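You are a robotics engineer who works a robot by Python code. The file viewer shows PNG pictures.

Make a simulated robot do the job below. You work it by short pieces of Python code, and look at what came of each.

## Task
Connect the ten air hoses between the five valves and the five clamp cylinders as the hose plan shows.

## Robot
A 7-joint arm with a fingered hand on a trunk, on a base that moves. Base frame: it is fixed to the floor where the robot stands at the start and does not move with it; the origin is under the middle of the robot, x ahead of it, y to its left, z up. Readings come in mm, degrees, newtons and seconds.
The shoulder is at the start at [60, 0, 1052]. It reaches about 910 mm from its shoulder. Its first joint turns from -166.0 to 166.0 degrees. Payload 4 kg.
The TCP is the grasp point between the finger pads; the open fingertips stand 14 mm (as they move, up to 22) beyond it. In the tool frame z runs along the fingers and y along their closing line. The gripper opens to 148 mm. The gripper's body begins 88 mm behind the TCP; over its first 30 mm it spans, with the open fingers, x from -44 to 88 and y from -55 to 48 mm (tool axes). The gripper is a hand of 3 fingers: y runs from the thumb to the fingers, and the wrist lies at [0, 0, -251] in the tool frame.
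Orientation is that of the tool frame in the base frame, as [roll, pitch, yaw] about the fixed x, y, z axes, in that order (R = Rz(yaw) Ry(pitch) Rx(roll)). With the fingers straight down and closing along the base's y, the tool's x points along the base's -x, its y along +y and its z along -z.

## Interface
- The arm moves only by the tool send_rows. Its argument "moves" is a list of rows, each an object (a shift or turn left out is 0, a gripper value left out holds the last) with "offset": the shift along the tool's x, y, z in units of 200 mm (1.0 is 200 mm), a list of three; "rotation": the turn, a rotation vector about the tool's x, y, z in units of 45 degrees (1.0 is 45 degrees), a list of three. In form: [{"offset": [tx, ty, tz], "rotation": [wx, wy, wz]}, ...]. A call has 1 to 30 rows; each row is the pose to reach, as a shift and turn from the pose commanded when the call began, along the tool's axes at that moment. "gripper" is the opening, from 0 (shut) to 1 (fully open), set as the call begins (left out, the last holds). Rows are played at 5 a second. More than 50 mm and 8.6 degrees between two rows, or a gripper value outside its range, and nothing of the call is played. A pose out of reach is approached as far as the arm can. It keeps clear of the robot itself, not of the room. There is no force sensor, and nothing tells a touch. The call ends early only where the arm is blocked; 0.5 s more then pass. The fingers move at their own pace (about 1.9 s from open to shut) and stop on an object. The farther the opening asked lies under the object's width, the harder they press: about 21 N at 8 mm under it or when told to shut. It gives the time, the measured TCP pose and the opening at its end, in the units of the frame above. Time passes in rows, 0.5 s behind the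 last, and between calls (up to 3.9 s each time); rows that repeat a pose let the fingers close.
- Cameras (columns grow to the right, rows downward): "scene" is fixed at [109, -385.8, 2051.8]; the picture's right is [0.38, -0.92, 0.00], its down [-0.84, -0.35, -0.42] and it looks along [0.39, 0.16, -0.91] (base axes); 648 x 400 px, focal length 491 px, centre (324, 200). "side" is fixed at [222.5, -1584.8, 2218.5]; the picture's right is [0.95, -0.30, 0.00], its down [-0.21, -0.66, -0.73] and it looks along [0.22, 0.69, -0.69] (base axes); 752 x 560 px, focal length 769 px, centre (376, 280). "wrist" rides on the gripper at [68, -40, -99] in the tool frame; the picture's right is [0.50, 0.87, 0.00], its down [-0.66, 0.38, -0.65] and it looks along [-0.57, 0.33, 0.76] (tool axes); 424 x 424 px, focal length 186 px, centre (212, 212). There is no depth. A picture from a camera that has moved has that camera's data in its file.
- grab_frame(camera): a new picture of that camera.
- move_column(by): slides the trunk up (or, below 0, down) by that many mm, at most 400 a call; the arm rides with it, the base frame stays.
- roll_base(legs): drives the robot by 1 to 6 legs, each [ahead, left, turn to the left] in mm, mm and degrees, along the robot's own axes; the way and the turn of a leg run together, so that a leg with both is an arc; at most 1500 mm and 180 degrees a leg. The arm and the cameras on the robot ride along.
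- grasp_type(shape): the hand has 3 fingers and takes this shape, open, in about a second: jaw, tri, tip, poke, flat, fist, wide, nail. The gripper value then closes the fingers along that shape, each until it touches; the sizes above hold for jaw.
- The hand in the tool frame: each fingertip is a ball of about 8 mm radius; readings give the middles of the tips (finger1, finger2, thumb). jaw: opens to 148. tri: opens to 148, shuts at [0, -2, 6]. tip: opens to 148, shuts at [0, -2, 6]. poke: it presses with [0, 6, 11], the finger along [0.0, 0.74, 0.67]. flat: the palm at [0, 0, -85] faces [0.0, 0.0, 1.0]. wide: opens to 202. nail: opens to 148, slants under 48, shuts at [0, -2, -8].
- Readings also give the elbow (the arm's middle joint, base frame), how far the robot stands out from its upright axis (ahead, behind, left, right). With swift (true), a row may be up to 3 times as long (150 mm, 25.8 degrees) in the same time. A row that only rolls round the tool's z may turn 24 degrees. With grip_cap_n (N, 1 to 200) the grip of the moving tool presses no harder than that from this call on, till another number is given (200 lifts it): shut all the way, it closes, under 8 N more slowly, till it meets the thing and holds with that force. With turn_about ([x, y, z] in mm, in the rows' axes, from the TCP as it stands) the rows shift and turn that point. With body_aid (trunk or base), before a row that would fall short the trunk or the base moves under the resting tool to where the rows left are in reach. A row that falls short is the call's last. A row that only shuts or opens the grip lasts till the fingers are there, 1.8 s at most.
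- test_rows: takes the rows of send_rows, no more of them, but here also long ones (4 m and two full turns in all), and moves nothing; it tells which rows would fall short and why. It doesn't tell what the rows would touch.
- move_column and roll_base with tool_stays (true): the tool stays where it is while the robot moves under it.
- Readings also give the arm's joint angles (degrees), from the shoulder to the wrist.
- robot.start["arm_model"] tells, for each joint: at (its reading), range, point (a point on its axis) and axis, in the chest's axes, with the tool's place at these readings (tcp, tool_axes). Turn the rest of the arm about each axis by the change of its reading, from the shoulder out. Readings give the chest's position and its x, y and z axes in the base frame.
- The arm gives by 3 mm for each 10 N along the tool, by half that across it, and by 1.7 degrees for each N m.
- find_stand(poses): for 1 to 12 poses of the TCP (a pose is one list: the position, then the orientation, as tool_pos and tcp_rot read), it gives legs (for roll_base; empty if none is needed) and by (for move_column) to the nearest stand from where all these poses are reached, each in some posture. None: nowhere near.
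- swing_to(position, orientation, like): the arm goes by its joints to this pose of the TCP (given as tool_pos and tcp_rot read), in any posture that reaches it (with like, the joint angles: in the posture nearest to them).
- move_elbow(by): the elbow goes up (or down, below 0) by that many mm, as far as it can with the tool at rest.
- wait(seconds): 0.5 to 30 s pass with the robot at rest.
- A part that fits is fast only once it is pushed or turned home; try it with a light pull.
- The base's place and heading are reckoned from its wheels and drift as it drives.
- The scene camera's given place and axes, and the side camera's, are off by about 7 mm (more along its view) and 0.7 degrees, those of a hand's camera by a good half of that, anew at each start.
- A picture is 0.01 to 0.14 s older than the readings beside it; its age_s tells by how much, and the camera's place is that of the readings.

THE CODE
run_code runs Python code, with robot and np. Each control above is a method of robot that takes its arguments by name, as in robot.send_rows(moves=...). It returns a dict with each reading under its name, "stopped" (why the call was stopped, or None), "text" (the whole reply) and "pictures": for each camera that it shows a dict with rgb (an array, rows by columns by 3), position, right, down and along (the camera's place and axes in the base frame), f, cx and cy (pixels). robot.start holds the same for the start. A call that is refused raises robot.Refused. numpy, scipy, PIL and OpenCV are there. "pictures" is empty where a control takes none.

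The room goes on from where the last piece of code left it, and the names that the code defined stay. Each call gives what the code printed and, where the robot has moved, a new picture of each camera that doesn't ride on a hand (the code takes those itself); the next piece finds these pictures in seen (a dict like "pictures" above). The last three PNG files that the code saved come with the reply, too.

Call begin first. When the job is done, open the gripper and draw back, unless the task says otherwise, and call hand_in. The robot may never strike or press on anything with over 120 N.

Request:
begin()

```text
The code runs in /workdir/runs/start0.
t: 0.0
tool_pos: [232.7, -241.3, 1185.6]
tcp_rot: [179.9, -0.1, 180.0]
finger_gap: 147.7
shape: jaw
fingertips: [[71.4, 41.3, 6.9], [-70.8, 40.8, 6.2], [0.2, -81.4, 6.9]]
joint angles: [11.6, -13.3, -34.0, 98.6, -7.4, 92.5, -135.2]
elbow: [10.1, -8.3, 1386.7]
trunk travel left (down, up): [-487.0, 103.0]
robot x, y, heading: [-0.8, -1.7, 0.0]
stands out: [315.0, 285.0, 307.0, 333.0]
chest position: [0.2, 0.1, 1051.6]
chest axes: [[1.0, 0.0, 0.0], [0.0, 1.0, 0.0], [0.0, 0.0, 1.0]]
at 0 s; pictures: scene, side
```

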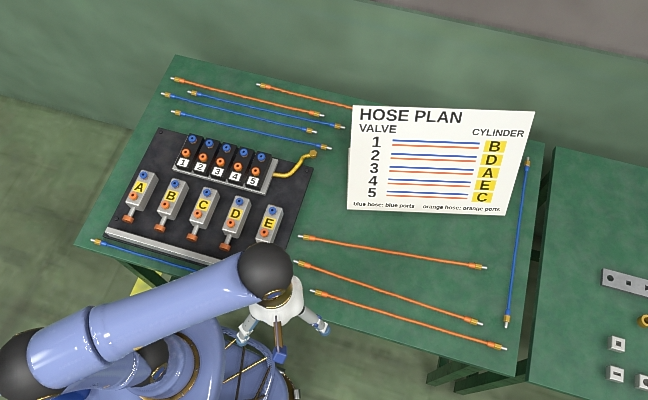

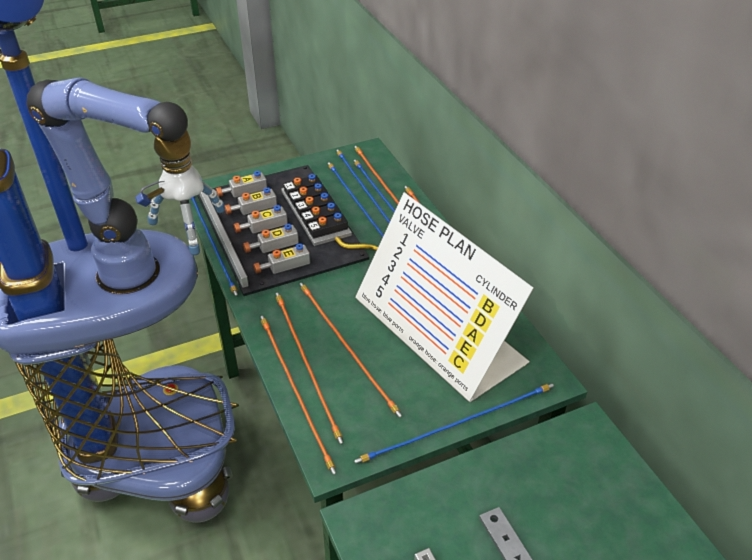

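```python
from PIL import Image
import cv2, json
print(robot.start.keys())
for k,v in robot.start.items():
    if k not in('pictures',): print(k, v)
for c,p in robot.start['pictures'].items():
    print(c,{k:v for k,v in p.items() if k!='rgb'})
def save(img,name,s=1,box=None):
    a=np.asarray(img)
    if box: a=a[box[1]:box[3],box[0]:box[2]]
    a=cv2.resize(a,None,fx=s,fy=s,interpolation=cv2.INTER_CUBIC)
    Image.fromarray(a).save(name)
save(robot.start['pictures']['scene']['rgb'],'a.png',4,(60,40,370,310))
save(robot.start['pictures']['side']['rgb'],'b.png',4,(170,120,450,340))
r=robot.grab_frame(camera='wrist')
print({k:v for k,v in r['pictures']['wrist'].items() if k!='rgb'})
save(r['pictures']['wrist']['rgb'],'c.png',2)
```

```text
dict_keys(['stopped', 'text', 't', 'tool_pos', 'tcp_rot', 'finger_gap', 'shape', 'fingertips', 'joint angles', 'elbow', 'trunk travel left (down, up)', 'robot x, y, heading', 'stands out', 'chest position', 'chest axes', 'pictures', 'arm_model'])
stopped None
text t: 0.0
tool_pos: [232.7, -241.3, 1185.6]
tcp_rot: [179.9, -0.1, 180.0]
finger_gap: 147.7
shape: jaw
fingertips: [[71.4, 41.3, 6.9], [-70.8, 40.8, 6.2], [0.2, -81.4, 6.9]]
joint angles: [11.6, -13.3, -34.0, 98.6, -7.4, 92.5, -135.2]
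elbow: [10.1, -8.3, 1386.7]
trunk travel left (down, up): [-487.0, 103.0]
robot x, y, heading: [-0.8, -1.7, 0.0]
stands out: [315.0, 285.0, 307.0, 333.0]
chest position: [0.2, 0.1, 1051.6]
chest axes: [[1.0, 0.0, 0.0], [0.0, 1.0, 0.0], [0.0, 0.0, 1.0]]
t 0.0
tool_pos [232.7, -241.3, 1185.6]
tcp_rot [179.9, -0.1, 180.0]
finger_gap 147.7
shape jaw
fingertips [[71.4, 41.3, 6.9], [-70.8, 40.8, 6.2], [0.2, -81.4, 6.9]]
joint angles [11.6, -13.3, -34.0, 98.6, -7.4, 92.5, -135.2]
elbow [10.1, -8.3, 1386.7]
trunk travel left (down, up) [-487.0, 103.0]
robot x, y, heading [-0.8, -1.7, 0.0]
stands out [315.0, 285.0, 307.0, 333.0]
chest position [0.2, 0.1, 1051.6]
chest axes [[1.0, 0.0, 0.0], [0.0, 1.0, 0.0], [0.0, 0.0, 1.0]]
arm_model {'at': [11.62, -13.29, -33.95, 98.61, -7.38, 92.46, -135.18], 'range': [[-164.0, 164.0], [-84.0, 118.0], [-147.0, 147.0], [2.0, 147.0], [-164.0, 164.0], [-115.0, 115.0], [-172.0, 172.0]], 'point': [[60.0, 0.0, -161.7], [60.0, 0.0, 0.2], [37.3, 4.7, 98.5], [9.0, -10.4, 334.7], [77.5, -85.9, 375.3], [232.4, -241.7, 384.7], [232.4, -241.7, 314.7]], 'axis': [[0.0, 0.0, -1.0], [0.2014, 0.9795, 0.0], [-0.2251, 0.0463, 0.9732], [0.6995, 0.703, 0.1284], [0.7043, -0.7086, 0.0427], [0.7093, 0.7049, 0.0], [-0.0001, 0.0001, -1.0]], 'slides': [False, False, False, False, False, False, False], 'tcp': [232.3, -241.7, 134.1], 'tool_axes': [[-1.0, -0.0001, 0.0001], [-0.0001, 1.0, 0.0001], [-0.0001, 0.0001, -1.0]]}
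scene {'position': array([ 109. , -385.8, 2051.8]), 'right': array([ 0.3829, -0.9238,  0.    ]), 'down': array([-0.8389, -0.3477, -0.4188]), 'along': array([ 0.3869,  0.1603, -0.9081]), 'f': 490.6, 'cx': 324.0, 'cy': 200.0, 'age_s': 0.036}
wrist {'position': array([ 163.5, -280.6, 1284.5]), 'right': array([-0.5016,  0.8651,  0.0015]), 'down': array([0.6553, 0.3789, 0.6534]), 'along': array([ 0.5647,  0.3287, -0.7569]), 'f': 186.0, 'cx': 212.0, 'cy': 212.0, 'age_s': 0.033}
side {'position': array([  222.5, -1584.8,  2218.5]), 'right': array([ 0.9544, -0.2986,  0.    ]), 'down': array([-0.2055, -0.6568, -0.7255]), 'along': array([ 0.2166,  0.6924, -0.6882]), 'f': 769.3, 'cx': 376.0, 'cy': 280.0, 'age_s': 0.036}
{'position': array([ 163.5, -280.6, 1284.5]), 'right': array([-0.5016,  0.8651,  0.0015]), 'down': array([0.6553, 0.3789, 0.6534]), 'along': array([ 0.5647,  0.3287, -0.7569]), 'f': 186.0, 'cx': 212.0, 'cy': 212.0, 'age_s': 0.033}
at 0 s; pictures: a.png, b.png, c.png
```

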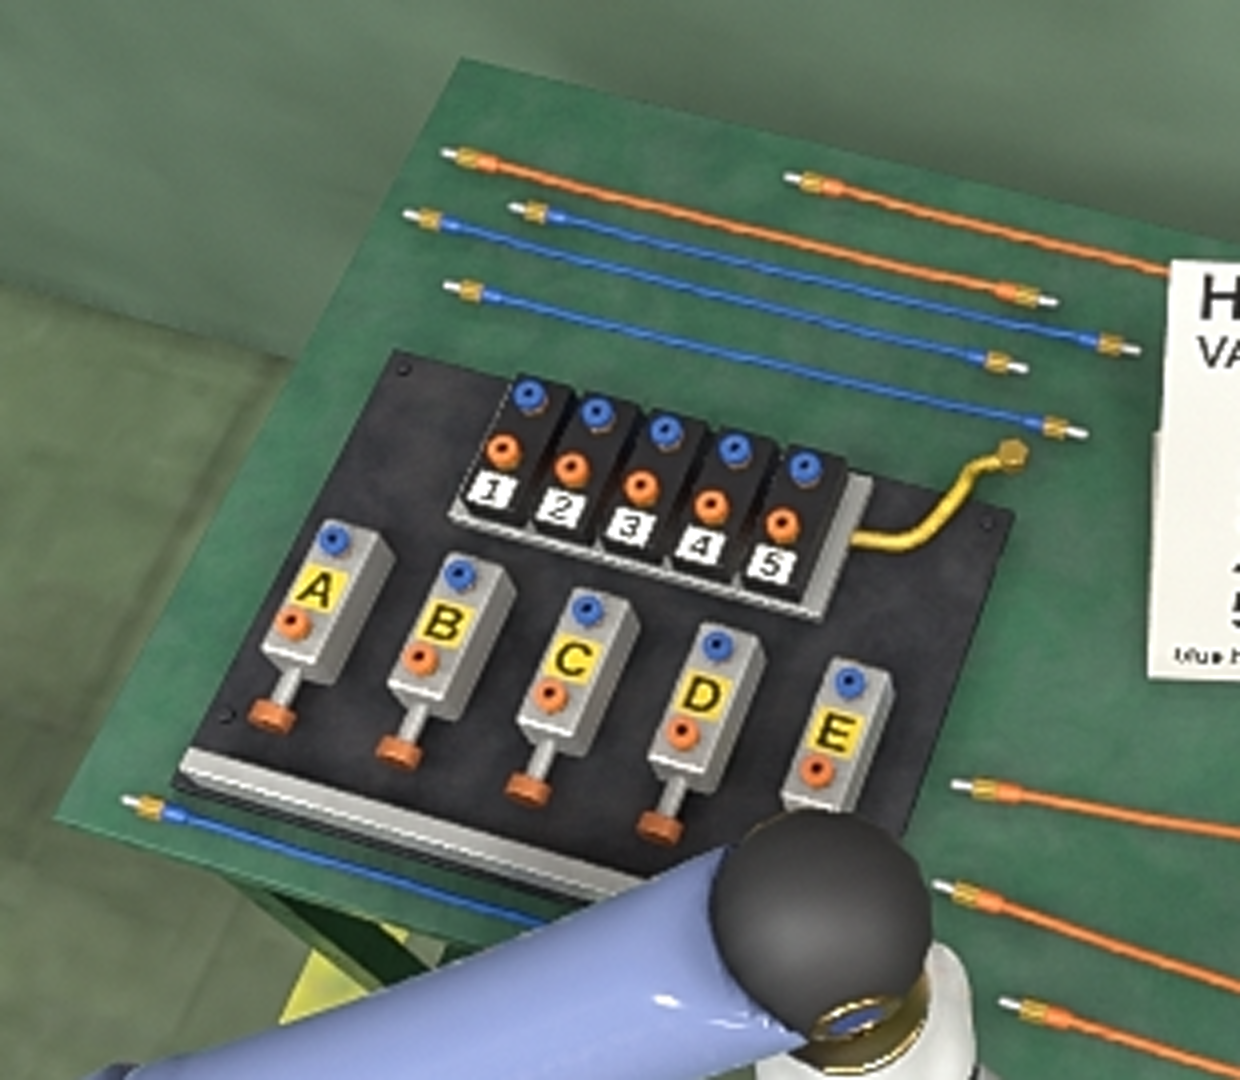

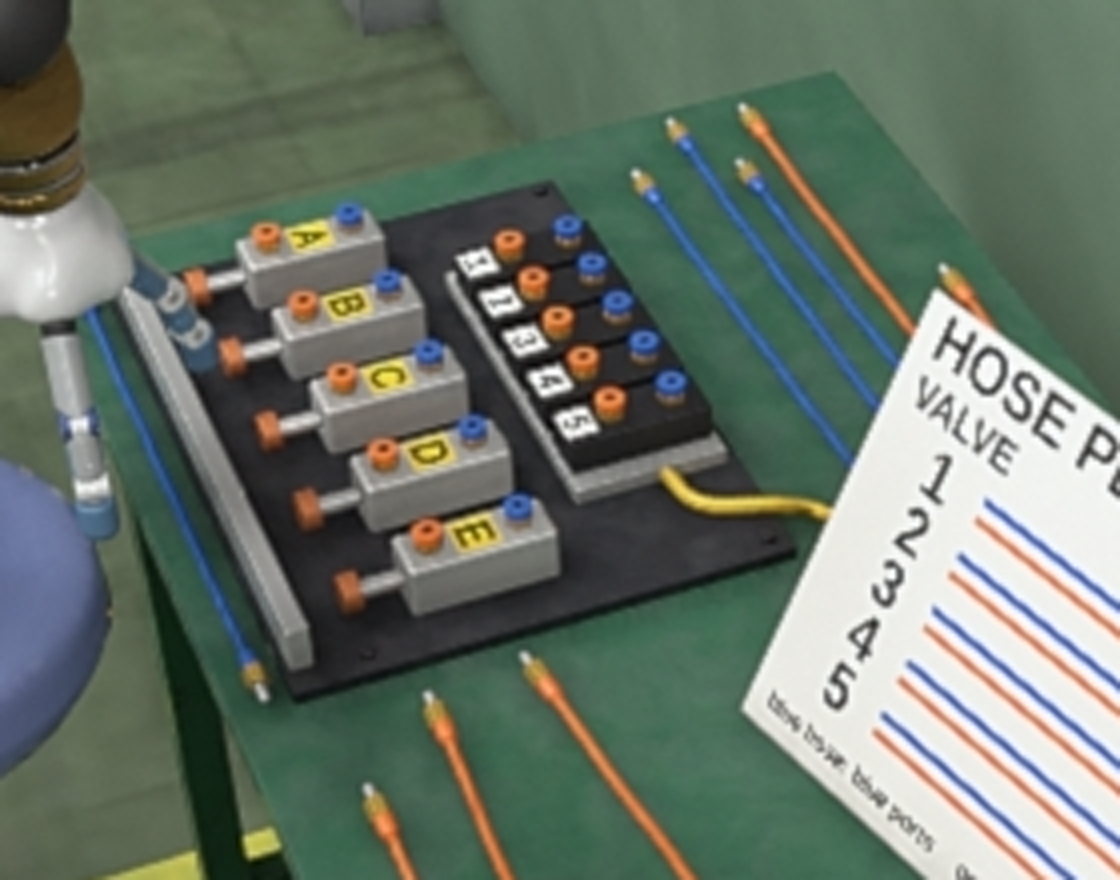

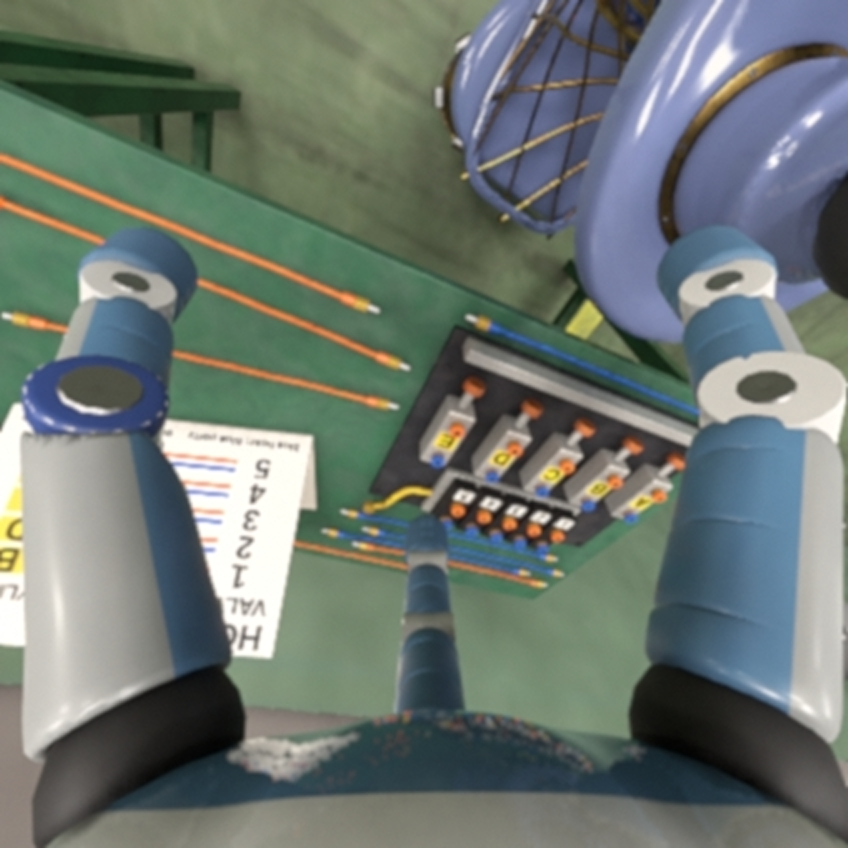

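```python
S0=robot.start['pictures']
def ray(p,u,v):
    d=np.array(p['along'])+np.array(p['right'])*(u-p['cx'])/p['f']+np.array(p['down'])*(v-p['cy'])/p['f']
    return np.array(p['position'],float), d/np.linalg.norm(d)
def tri(rays):
    A=np.zeros((3,3));b=np.zeros(3)
    for o,d in rays:
        M=np.eye(3)-np.outer(d,d);A+=M;b+=M@o
    x=np.linalg.solve(A,b)
    return x,[round(float(np.linalg.norm((np.eye(3)-np.outer(d,d))@(x-o))),1) for o,d in rays]
def proj(p,X):
    d=np.asarray(X,float)-np.array(p['position'])
    z=d@np.array(p['along'])
    return np.stack([p['cx']+p['f']*(d@np.array(p['right']))/z,p['cy']+p['f']*(d@np.array(p['down']))/z],-1)
def onz(p,u,v,z):
    o,d=ray(p,u,v);return o+d*(z-o[2])/d[2]
np.set_printoptions(precision=1,suppress=True,linewidth=150)
A={'1b':((528,394),(567,228)),'5b':((805,466),(671,383)),'1o':((502,450),(509,242)),'5o':((782,524),(609,400)),
'Ab':((334,539),(349,214)),'Ao':((292,623),(266,234)),'Eb':((849,682),(517,507)),'Eo':((816,770),(426,533)),
'tblFL':((460,57),(834,72)),'plateFL':((393,350),(553,181)),'o1':((445,153),(742,105)),'b1':((405,214),(670,119)),'b2':((512,207),(739,160)),'b3':((446,286),(634,172)),'o2':((787,177),(942,266)),
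'o3':((953,784),(523,654)),'o4':((936,884),(428,692)),'o5':((1001,1002),(368,785))}
for k,(a,b) in A.items():
    print(k,*tri([ray(S0['scene'],60+a[0]/4,40+a[1]/4),ray(S0['side'],170+b[0]/4,120+b[1]/4)]))
save(S0['scene']['rgb'],'a.png',4,(290,80,570,380))
save(S0['side']['rgb'],'b.png',3,(240,180,600,510))
```

```text
1b [604.2 206.1 916.1] [19.7, 19.7]
5b [627.6  11.7 914.9] [18.0, 18.0]
1o [560.3 202.  915.2] [19.2, 19.2]
5o [583.3   7.5 913.5] [18.0, 18.0]
Ab [459.1 270.7 914.2] [20.4, 20.4]
Ao [397.6 265.9 911.8] [20.0, 20.0]
Eb [499.5 -78.9 909.9] [17.8, 17.8]
Eo [438.5 -84.3 907.3] [17.9, 17.9]
tblFL [874.7 427.8 861.4] [20.5, 20.5]
plateFL [623.2 339.6 864.2] [19.8, 19.8]
o1 [785.8 387.2 871.5] [19.1, 19.1]
b1 [727.9 388.8 868.4] [19.0, 19.0]
b2 [763.8 319.8 868.1] [18.9, 18.9]
b3 [684.3 330.6 866.3] [19.7, 19.7]
o2 [868.2 146.7 866.1] [17.7, 17.7]
o3 [ 481.3 -155.4  851.5] [17.3, 17.3]
o4 [ 415.6 -172.4  851.4] [17.1, 17.1]
o5 [ 362.9 -239.6  847.9] [16.4, 16.4]
at 0 s; pictures: a.png, b.png
```

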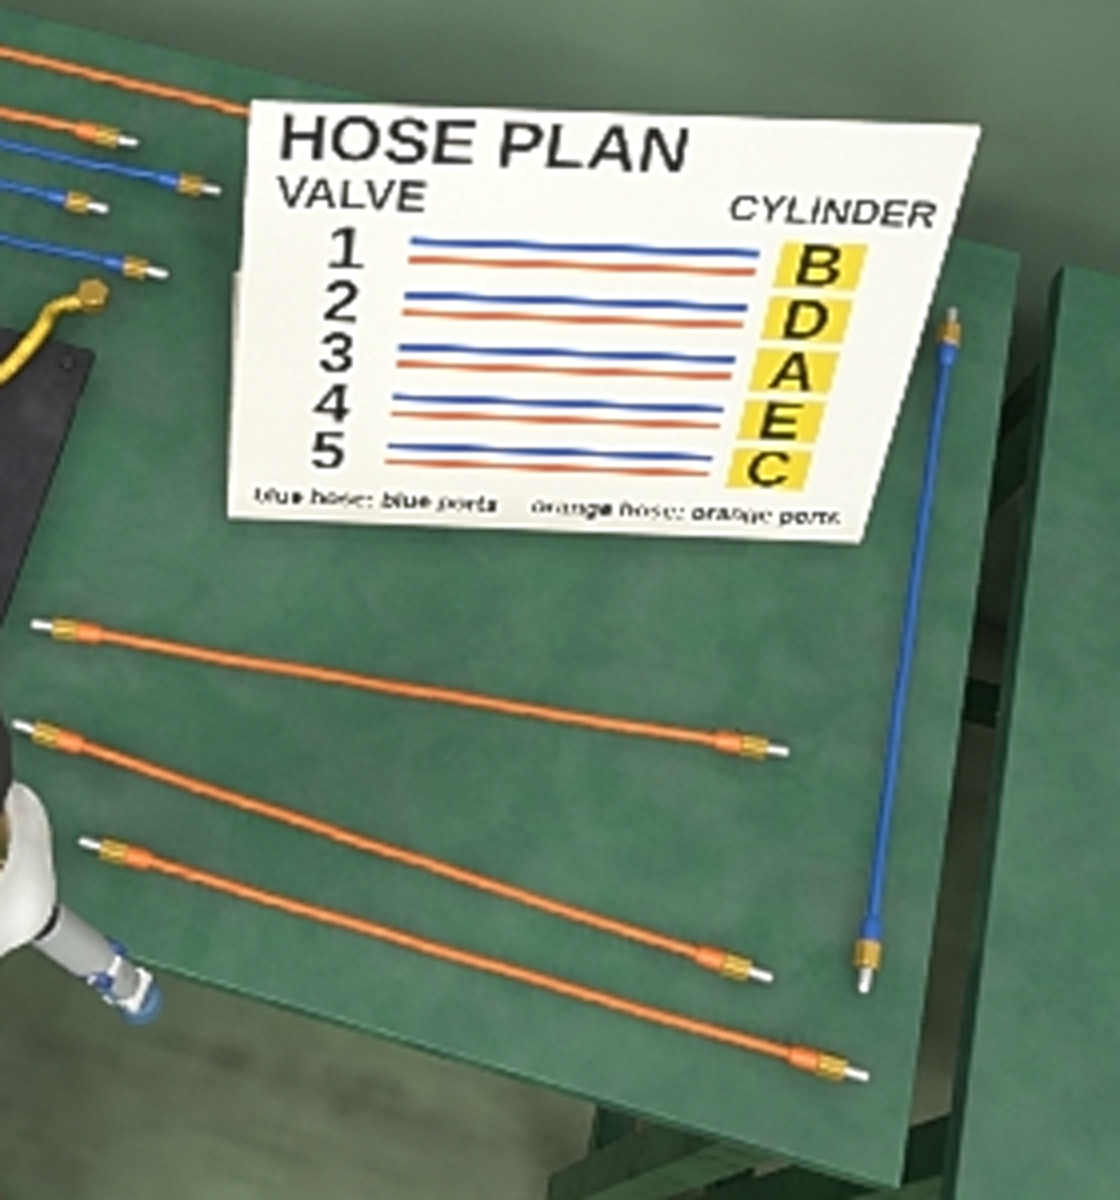

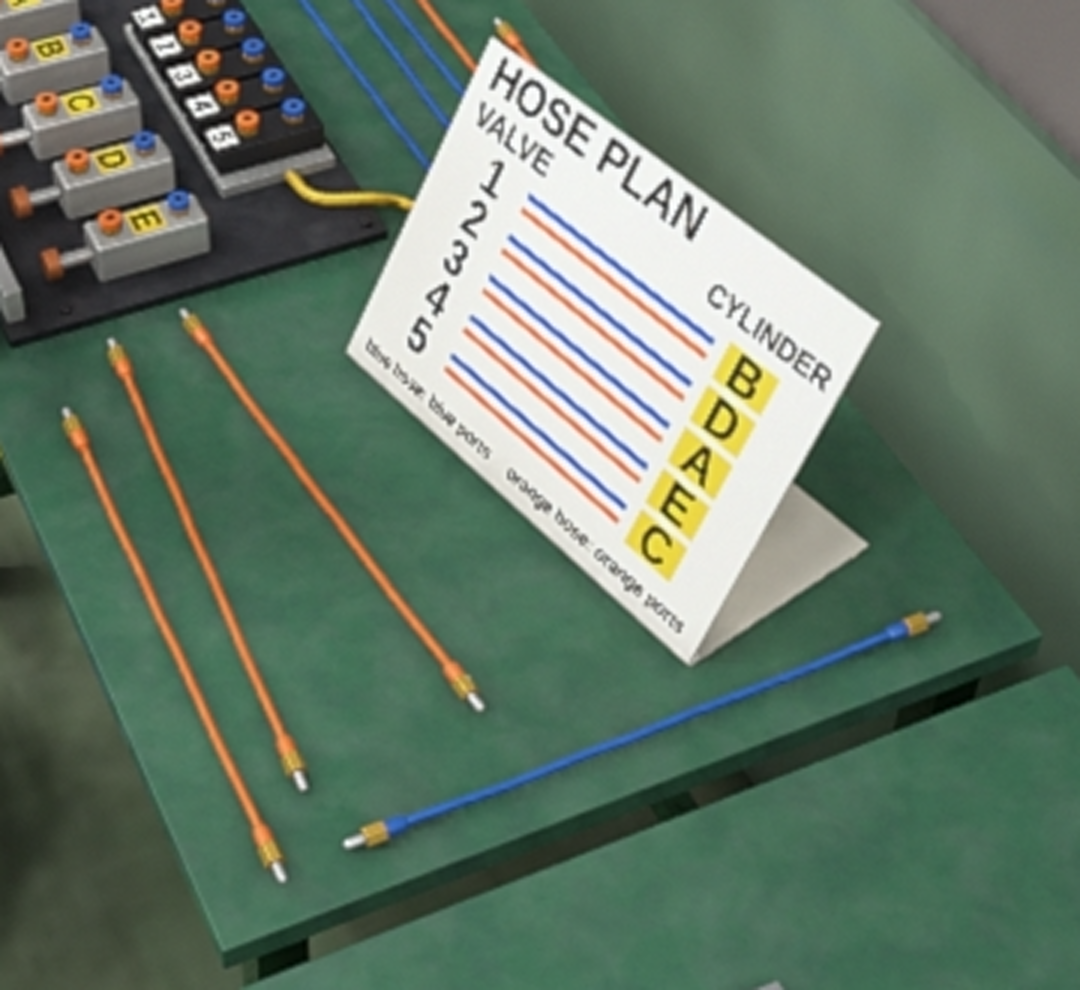

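```python
from scipy.spatial.transform import Rotation as Rot
import time
def RR(rpy): return Rot.from_euler('xyz',rpy,degrees=True).as_matrix()
def rpy(R): return Rot.from_matrix(R).as_euler('xyz',degrees=True)
HOLD=[{"offset":[0,0,0],"rotation":[0,0,0]}]
ims=[]
for sh in ['jaw','tri','tip','nail']:
    r=robot.grasp_type(shape=sh)
    print(sh,r['t'],r['finger_gap'],r['fingertips'])
    row=[]
    for g in [0.4,0.2,0.1,0.0]:
        r=robot.send_rows(moves=HOLD*2,gripper=g)
        print('  ',g,r['t'],r['finger_gap'],r['fingertips'],list(r['pictures'].keys()))
        if g in(0.2,0.0):
            row.append(robot.grab_frame(camera='wrist')['pictures']['wrist']['rgb'])
    ims.append(np.vstack(row))
Image.fromarray(np.hstack(ims)).save('a.png')
print(r['text'])
```

```text
jaw 0.9 147.7 [[71.4, 41.3, 6.9], [-70.8, 40.8, 6.2], [0.2, -81.4, 6.9]]
   0.4 3.2 59.0 [[31.1, 19.4, 5.9], [-31.6, 19.4, 5.4], [0.3, -37.3, 6.3]] []
   0.2 4.7 29.7 [[20.4, 10.7, 5.9], [-20.4, 11.0, 6.1], [0.0, -22.7, 5.1]] []
   0.1 6.0 14.9 [[7.9, 5.2, 3.2], [-8.4, 4.8, 2.9], [-0.2, -10.9, 4.1]] []
   0.0 7.2 0.0 [[4.6, 3.0, 6.0], [-5.1, 2.9, 5.5], [0.0, -6.2, 4.9]] []
tri 8.2 142.7 [[67.6, 38.8, 6.9], [-68.5, 38.8, 6.8], [0.5, -79.1, 8.2]]
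   0.4 10.4 60.0 [[32.4, 19.1, 5.5], [-31.9, 19.1, 5.8], [-0.4, -38.5, 6.1]] []
   0.2 12.1 29.6 [[18.7, 10.6, 5.9], [-18.5, 10.5, 5.8], [-0.1, -22.9, 6.7]] []
   0.1 13.3 15.4 [[13.3, 7.2, 5.7], [-12.9, 6.9, 5.3], [-0.1, -14.9, 5.5]] []
   0.0 14.8 0.0 [[5.7, 3.9, 5.7], [-4.2, 4.5, 4.9], [-0.2, -5.0, 4.6]] []
tip 15.8 139.9 [[67.9, 37.9, 8.1], [-66.5, 38.3, 7.6], [0.2, -76.7, 7.7]]
   0.4 18.4 59.2 [[32.0, 18.4, 5.6], [-31.7, 18.2, 5.8], [-0.3, -36.6, 6.2]] []
   0.2 19.9 28.4 [[18.9, 9.3, 5.0], [-19.6, 10.5, 5.8], [0.0, -22.0, 6.1]] []
   0.1 21.1 13.6 [[8.9, 4.8, 4.1], [-9.2, 5.4, 4.3], [0.0, -11.8, 4.0]] []
   0.0 22.4 0.0 [[5.1, 4.1, 5.9], [-4.5, 3.4, 5.6], [-0.4, -4.9, 5.6]] []
nail 23.2 138.3 [[67.2, 39.9, 6.8], [-68.6, 41.0, 7.6], [0.6, -76.7, 7.6]]
   0.4 25.9 56.3 [[31.2, 17.3, -2.0], [-30.4, 17.7, -2.1], [0.5, -36.7, -1.3]] []
   0.2 27.2 29.9 [[18.4, 10.9, -7.8], [-19.0, 11.0, -7.7], [-0.9, -22.8, -8.1]] []
   0.1 28.6 14.4 [[11.3, 7.0, -8.6], [-12.4, 7.4, -8.7], [0.2, -14.5, -7.5]] []
   0.0 29.9 0.0 [[6.1, 4.7, -7.4], [-4.6, 4.6, -8.5], [-0.2, -4.5, -8.5]] []
t: 29.9
tool_pos: [232.7, -241.3, 1185.6]
tcp_rot: [179.9, -0.1, 180.0]
finger_gap: 0.0
shape: nail
fingertips: [[6.1, 4.7, -7.4], [-4.6, 4.6, -8.5], [-0.2, -4.5, -8.5]]
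joint angles: [11.6, -13.3, -34.0, 98.6, -7.4, 92.5, -135.2]
elbow: [10.1, -8.3, 1386.7]
joints allow a turn about the tool's z of: [320.0, -40.0]
trunk travel left (down, up): [-487.0, 103.0]
robot x, y, heading: [-0.8, -1.7, 0.0]
stands out: [290.0, 285.0, 307.0, 303.0]
chest position: [0.2, 0.1, 1051.6]
chest axes: [[1.0, 0.0, 0.0], [0.0, 1.0, 0.0], [0.0, 0.0, 1.0]]
at 30 s; pictures: scene, side, a.png
```

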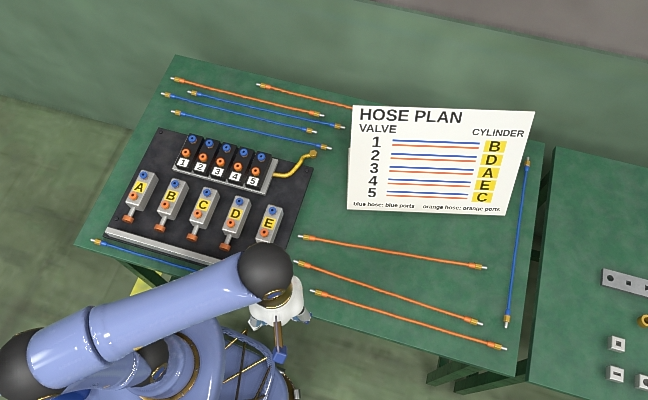

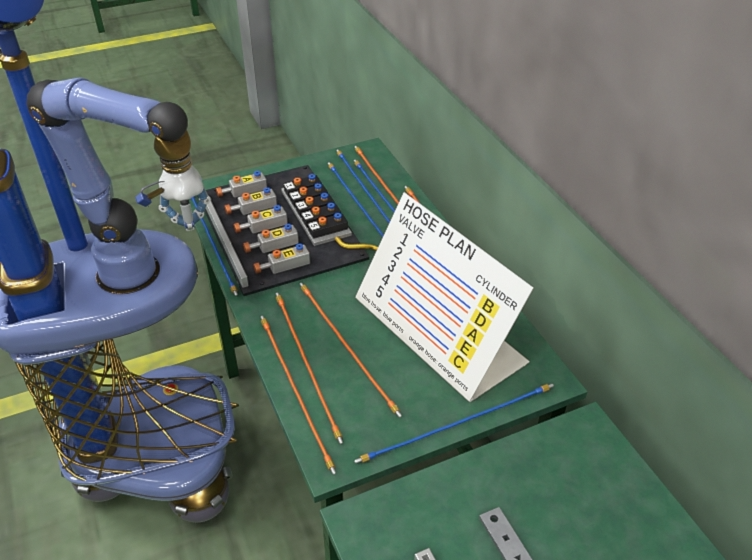

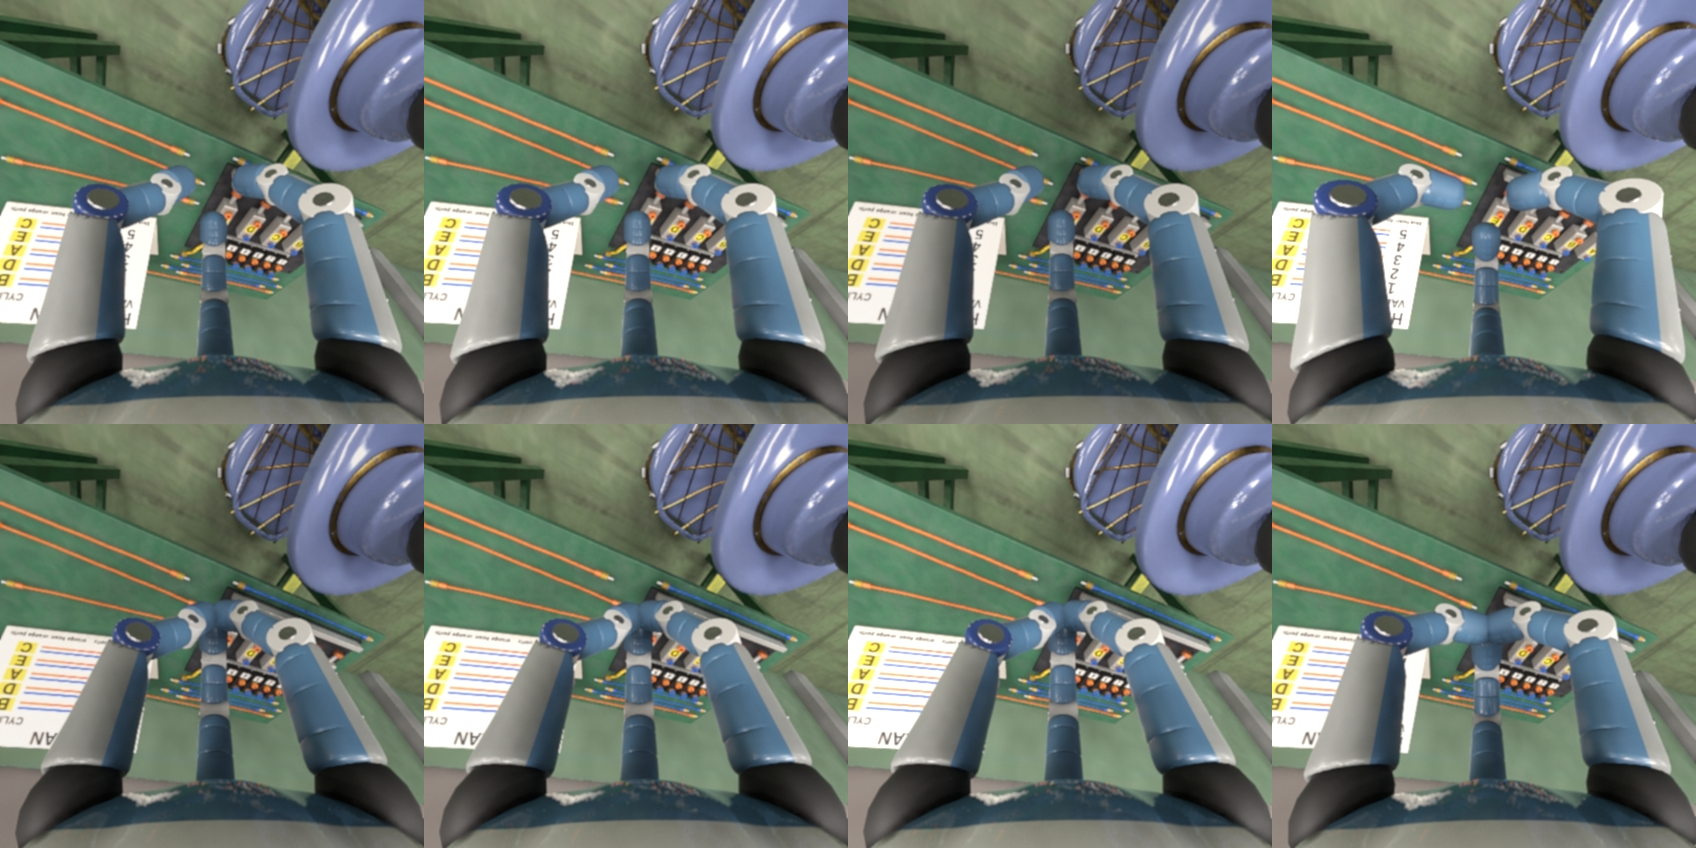

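```python
from scipy.spatial.transform import Slerp
from scipy.optimize import least_squares
import pickle
class St: pass
st=St()
st.p=np.array([232.3,-241.7,1185.7]); st.R=RR([180,0,180]); st.last=r
def mkrows(poses,p0=None,R0=None):
    p0=st.p if p0 is None else p0; R0=st.R if R0 is None else R0
    return [{"offset":list(map(float,R0.T@(np.asarray(p)-p0)/200)),"rotation":list(map(float,np.degrees(Rot.from_matrix(R0.T@R).as_rotvec())/45))} for p,R in poses]
def interp(p0,R0,p1,R1,step=35,ang=7):
    p0=np.asarray(p0,float);p1=np.asarray(p1,float)
    rv=Rot.from_matrix(R0.T@R1).as_rotvec()
    n=max(1,int(np.ceil(max(np.linalg.norm(p1-p0)/step,np.degrees(np.linalg.norm(rv))/ang))))
    return [(p0+(p1-p0)*i/n,R0@Rot.from_rotvec(rv*i/n).as_matrix()) for i in range(1,n+1)]
def meas(r=None):
    r=r or st.last
    return np.array(r['tool_pos']),RR(r['tcp_rot'])
def err(r=None):
    p,R=meas(r); return p-st.p,np.degrees(Rot.from_matrix(R@st.R.T).as_rotvec())
class Short(Exception): pass
def play(poses,grip=None,cap=None,strict=True):
    for i in range(0,len(poses),30):
        ch=poses[i:i+30]; kw={}
        if i==0 and grip is not None: kw['gripper']=float(grip)
        if i==0 and cap is not None: kw['grip_cap_n']=cap
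        r=robot.send_rows(moves=mkrows(ch),**kw); st.last=r
        st.p,st.R=np.array(ch[-1][0],float),ch[-1][1]
        e,er=err()
        if r['stopped'] or np.linalg.norm(e)>15 or np.linalg.norm(er)>6:
            print('STOP/SHORT',r['stopped'],e,er); print(r['text'])
            st.p,st.R=meas()
            if strict: raise Short()
            return r
    return r
def goto(p,R=None,grip=None,cap=None,step=35,ang=7,hold=0,strict=True):
    R=st.R if R is None else R
    ps=interp(st.p,st.R,p,R,step,ang)
    return play(ps+[ps[-1]]*hold,grip,cap,strict)
def path(wps,grip=None,step=35,ang=7,hold=0,dry=False):
    ps=[];p,R=st.p,st.R
    for q,Q in wps:
        Q=R if Q is None else Q
        ps+=interp(p,R,q,Q,step,ang);p,R=np.asarray(q,float),Q
    if dry: return ps
    return play(ps+[ps[-1]]*hold,grip)
def grip(g,cap=None,n=2): return play([(st.p,st.R)]*n,g,cap)
def snap(cam='wrist'):
    r=robot.grab_frame(camera=cam); p=dict(r['pictures'][cam])
    if 'tool_pos' in r: st.last=r
    p['tp'],p['tR']=meas(); p['cp'],p['cR']=st.p.copy(),st.R.copy(); p['tips']=np.array(st.last['fingertips']); p['q']=st.last['joint angles']
    return p
def show(r=None):
    r=r or st.last
    print('t',r['t'],'pos',r['tool_pos'],'rot',r['tcp_rot'],'gap',r['finger_gap'],'tips',r['fingertips'],'q',r['joint angles'],'err',*err(r))
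AM=robot.start['arm_model']
def fk(q,chest=None,full=False):
    chest=np.array(st.last['chest position']) if chest is None else np.asarray(chest,float)
    R=np.eye(3);t=np.zeros(3);pts=[]
    for i in range(7):
        a=np.array(AM['axis'][i]);a=a/np.linalg.norm(a);c=np.array(AM['point'][i])
        pts.append(R@c+t+chest)
        Q=Rot.from_rotvec(a*np.radians(q[i]-AM['at'][i])).as_matrix()
        t=R@(c-Q@c)+t;R=R@Q
    p=R@np.array(AM['tcp'])+t+chest;Rt=R@np.array(AM['tool_axes']).T
    return (p,Rt,pts) if full else (p,Rt)
def Rz(a): return Rot.from_euler('z',a,degrees=True).as_matrix()
def Ry(a): return Rot.from_euler('y',a,degrees=True).as_matrix()
def Rx(a): return Rot.from_euler('x',a,degrees=True).as_matrix()
DOWN=RR([180,0,180])
r=robot.grasp_type(shape='jaw'); st.last=r
V=[]
goto([400,0,1150],DOWN,hold=1);show();V.append(snap())
goto([430,60,1050],DOWN,hold=1);show();V.append(snap())
goto([480,100,1000],DOWN,hold=1);show();V.append(snap())
print(fk(st.last['joint angles'])[0],st.last['text'])
for v,n in zip(V,'abc'): save(v['rgb'],n+'.png',2)
```

```text
t 33.1 pos [400.5, 1.1, 1151.9] rot [-180.0, -0.2, 180.0] gap 147.1 tips [[70.9, 40.8, 5.7], [-71.2, 40.8, 5.8], [0.4, -82.0, 5.7]] q [-3.6, -3.5, -3.3, 97.8, -0.3, 85.8, -89.6] err [0.5 1.1 1.9] [-0.   0.2  0. ]
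t 34.4 pos [428.7, 59.9, 1049.3] rot [-180.0, -0.2, 180.0] gap 147.1 tips [[70.9, 40.8, 5.7], [-71.2, 40.8, 5.8], [0.4, -82.0, 5.7]] q [-7.9, 4.0, 1.4, 107.6, -0.2, 68.5, -80.7] err [-1.3 -0.1 -0.7] [-0.   0.2  0. ]
t 35.6 pos [479.7, 98.3, 998.6] rot [179.9, -0.2, 180.0] gap 147.1 tips [[70.9, 40.8, 5.7], [-71.2, 40.8, 5.8], [0.4, -82.0, 5.7]] q [-10.5, 15.9, 3.1, 101.5, -1.0, 62.7, -76.1] err [-0.3 -1.7 -1.4] [ 0.1  0.2 -0. ]
[479.8  97.5 998.5] t: 35.6
tool_pos: [479.7, 98.3, 998.6]
tcp_rot: [179.9, -0.2, 180.0]
finger_gap: 147.1
shape: jaw
fingertips: [[70.9, 40.8, 5.7], [-71.2, 40.8, 5.8], [0.4, -82.0, 5.7]]
joint angles: [-10.5, 15.9, 3.1, 101.5, -1.0, 62.7, -76.1]
elbow: [186.1, 25.5, 1364.8]
joints allow a turn about the tool's z of: [260.0, -100.0]
trunk travel left (down, up): [-487.0, 103.0]
robot x, y, heading: [-0.8, -1.7, 0.0]
stands out: [563.0, 285.0, 307.0, 261.0]
chest position: [0.1, 0.1, 1051.6]
chest axes: [[1.0, 0.0, 0.0001], [0.0, 1.0, -0.0001], [-0.0001, 0.0001, 1.0]]
at 36 s; pictures: scene, side, a.png, b.png, c.png
```

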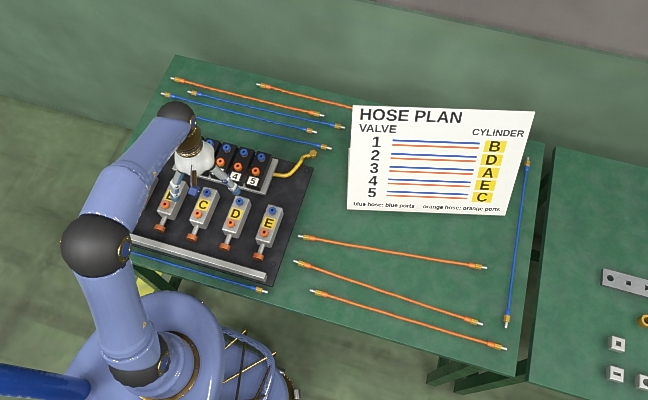

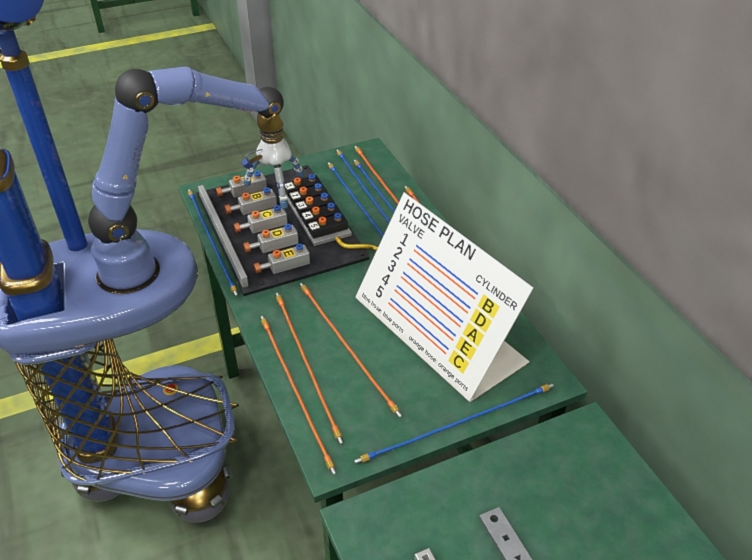

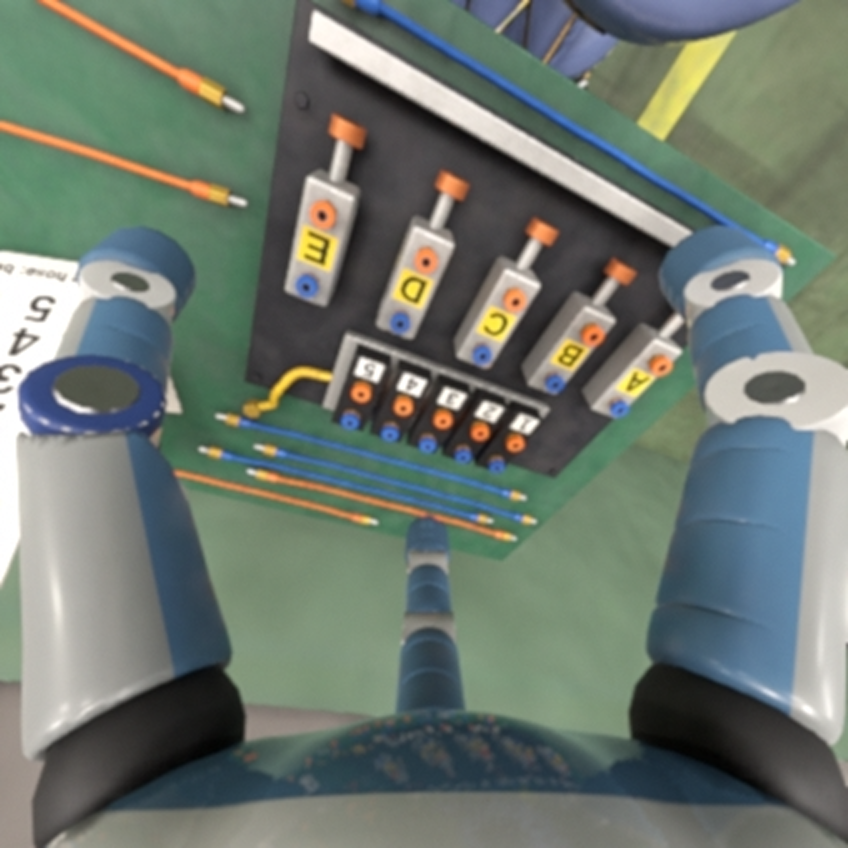

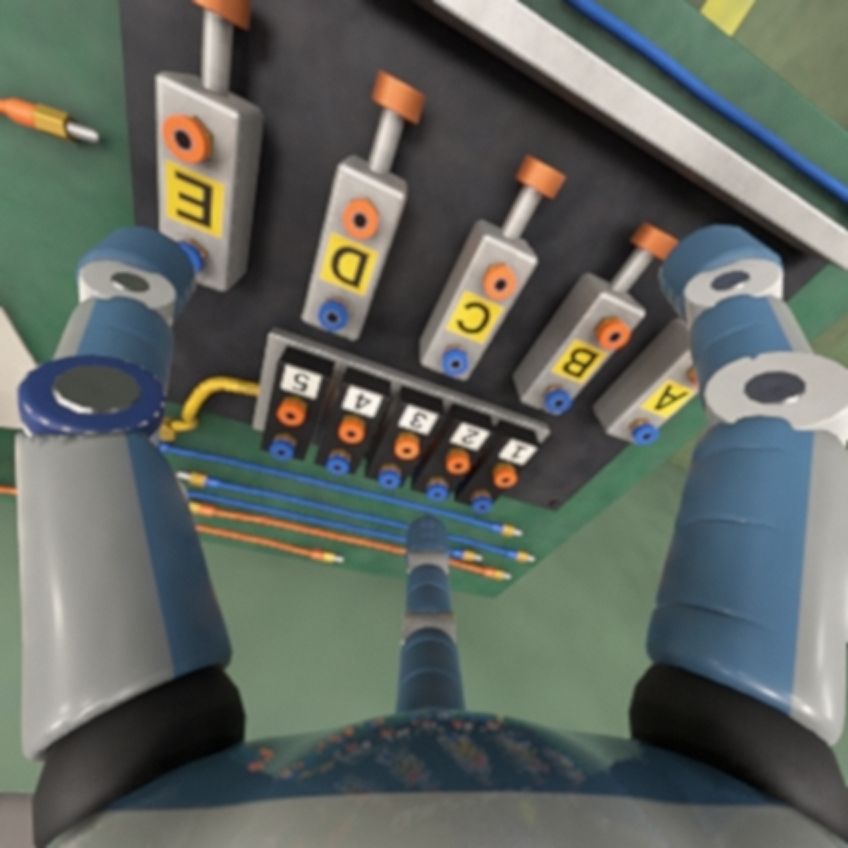

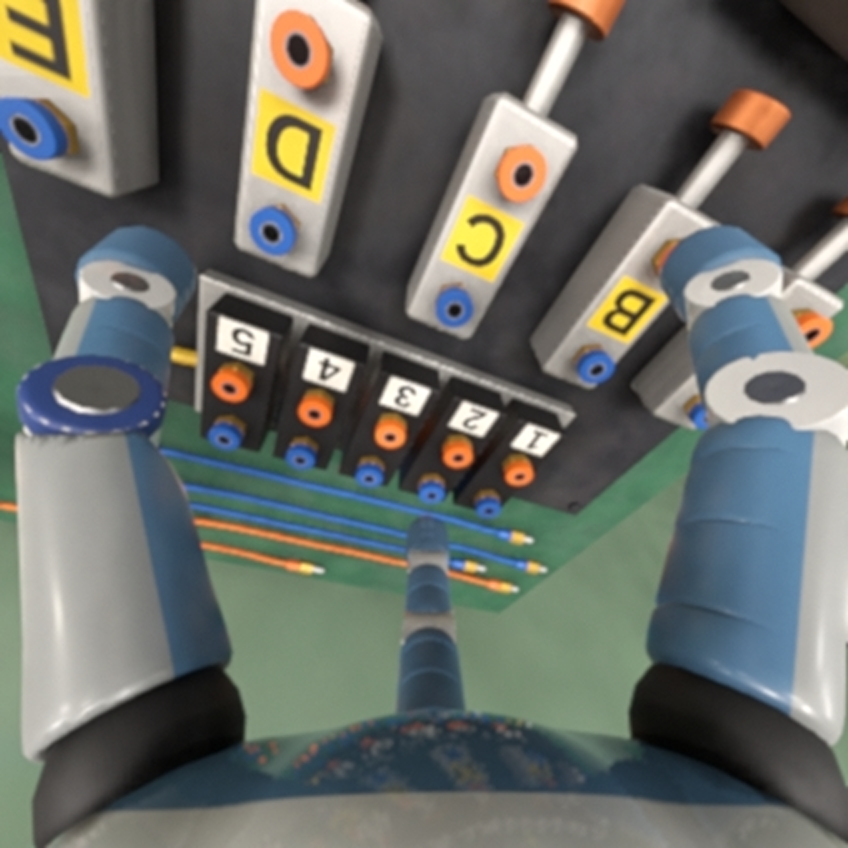

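```python
obs={'Do':[(0,425,262),(1,360,220),(2,298,48)],'Db':[(0,400,323),(1,333,317),(2,271,233)],'Cb':[(0,481,354),(1,455,363),(2,454,310)],'5o':[(0,361,394),(1,291,412),(2,230,385)],'1o':[(0,516,444),(1,506,479),(2,520,475)],'Bb':[(0,554,385),(1,559,402),(2,596,370)]}
for k,o in obs.items(): print(k,*tri([ray(V[i],u/2-0.25,v/2-0.25) for i,u,v in o]))
views=[([560,40,1000],0,0,0),([560,200,1000],0,0,0),([470,250,1000],0,0,0),([470,-50,1000],0,0,0),
([520,0,1000],60,0,0),([520,150,1000],60,0,0),([520,180,1000],-60,0,0),([520,20,1000],-60,0,0),
([500,100,1000],-60,25,0),([500,100,1000],0,25,0),([520,100,1000],0,0,25),([520,100,1000],0,-25,0),([520,100,1000],70,0,-25),([520,100,1050],90,0,0)]
for p,yw,a,b in views:
    R=Rx(a)@Ry(b)@Rz(yw)@DOWN
    goto(p,R,hold=2);V.append(snap());print(*err(),st.last['joint angles'])
Image.fromarray(np.vstack([np.hstack([v['rgb'] for v in V[3+4*i:7+4*i]]) for i in range(3)])).save('a.png')
```

```text
Do [421.4  15.2 915.3] [0.7, 0.5, 0.2]
Db [484.2  22.7 913.7] [0.4, 0.3, 0.7]
Cb [479.3 118.1 898.8] [0.8, 0.8, 0.2]
5o [579.9  23.4 913.6] [1.2, 1.5, 0.4]
1o [550.5 218.7 920.8] [0.3, 0.5, 0.5]
Bb [463.7 205.3 911.7] [1.4, 1.3, 0.9]
[ 1.1 -0.3  0.1] [ 0.1  0.2 -0. ] [-3.6, 27.7, 1.2, 83.3, -0.5, 69.1, -85.2]
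[0.3 0.3 0.3] [-0.   0.1  0. ] [-19.0, 34.1, 4.7, 72.9, -2.8, 73.1, -66.3]
[-0.8  0.   0.2] [ 0.1 -0.   0. ] [-26.2, 23.7, 7.0, 90.0, -3.2, 66.4, -56.1]
[-0.4  1.2 -1.1] [ 0.2  0.1 -0. ] [4.0, 12.8, -3.4, 105.7, 1.0, 61.6, -97.8]
[ 0.   0.9 -0.3] [-0.  -0.1  0.1] [3.9, 20.5, 4.9, 94.5, -2.0, 64.9, -148.6]
[-0.2  0.2 -0.5] [-0.1 -0.1  0. ] [-10.8, 24.5, 10.0, 88.9, -4.6, 67.0, -128.3]
[-1.   0.6  0.5] [-0.1 -0.1  0.1] [-30.0, 26.3, -11.8, 86.2, 5.4, 68.0, -12.8]
[-1.9 -1.   1.6] [-0.   0.   0.2] [-14.4, 20.7, -15.2, 95.0, 5.7, 65.0, -32.4]
[ 0.6 -2.5 -0.1] [-0.3 -0.  -0.3] [-5.7, 19.0, -8.1, 101.6, 30.7, 64.2, -46.6]
[ 1.4  0.3 -0.7] [-0.3 -0.1 -0. ] [-0.5, 18.7, -1.4, 101.7, 28.6, 63.0, -104.9]
[-1.1  0.2  0.6] [-0.1  0.1  0.1] [-12.5, 42.0, -4.5, 63.4, 6.6, 99.4, -81.9]
[-0.3  0.5 -1. ] [0.  0.  0.3] [-32.0, 29.2, -11.1, 86.0, -18.4, 75.5, -62.1]
[-0.3  0.1 -0.3] [-0.1 -0.1  0.1] [-15.3, 7.6, 0.6, 117.1, -13.2, 31.7, -134.5]
[-0.6 -1.1 -0.8] [-0.1  0.1  0.2] [-11.0, 20.0, 1.7, 86.1, -0.6, 73.9, -167.5]
at 62 s; pictures: scene, side, a.png
```

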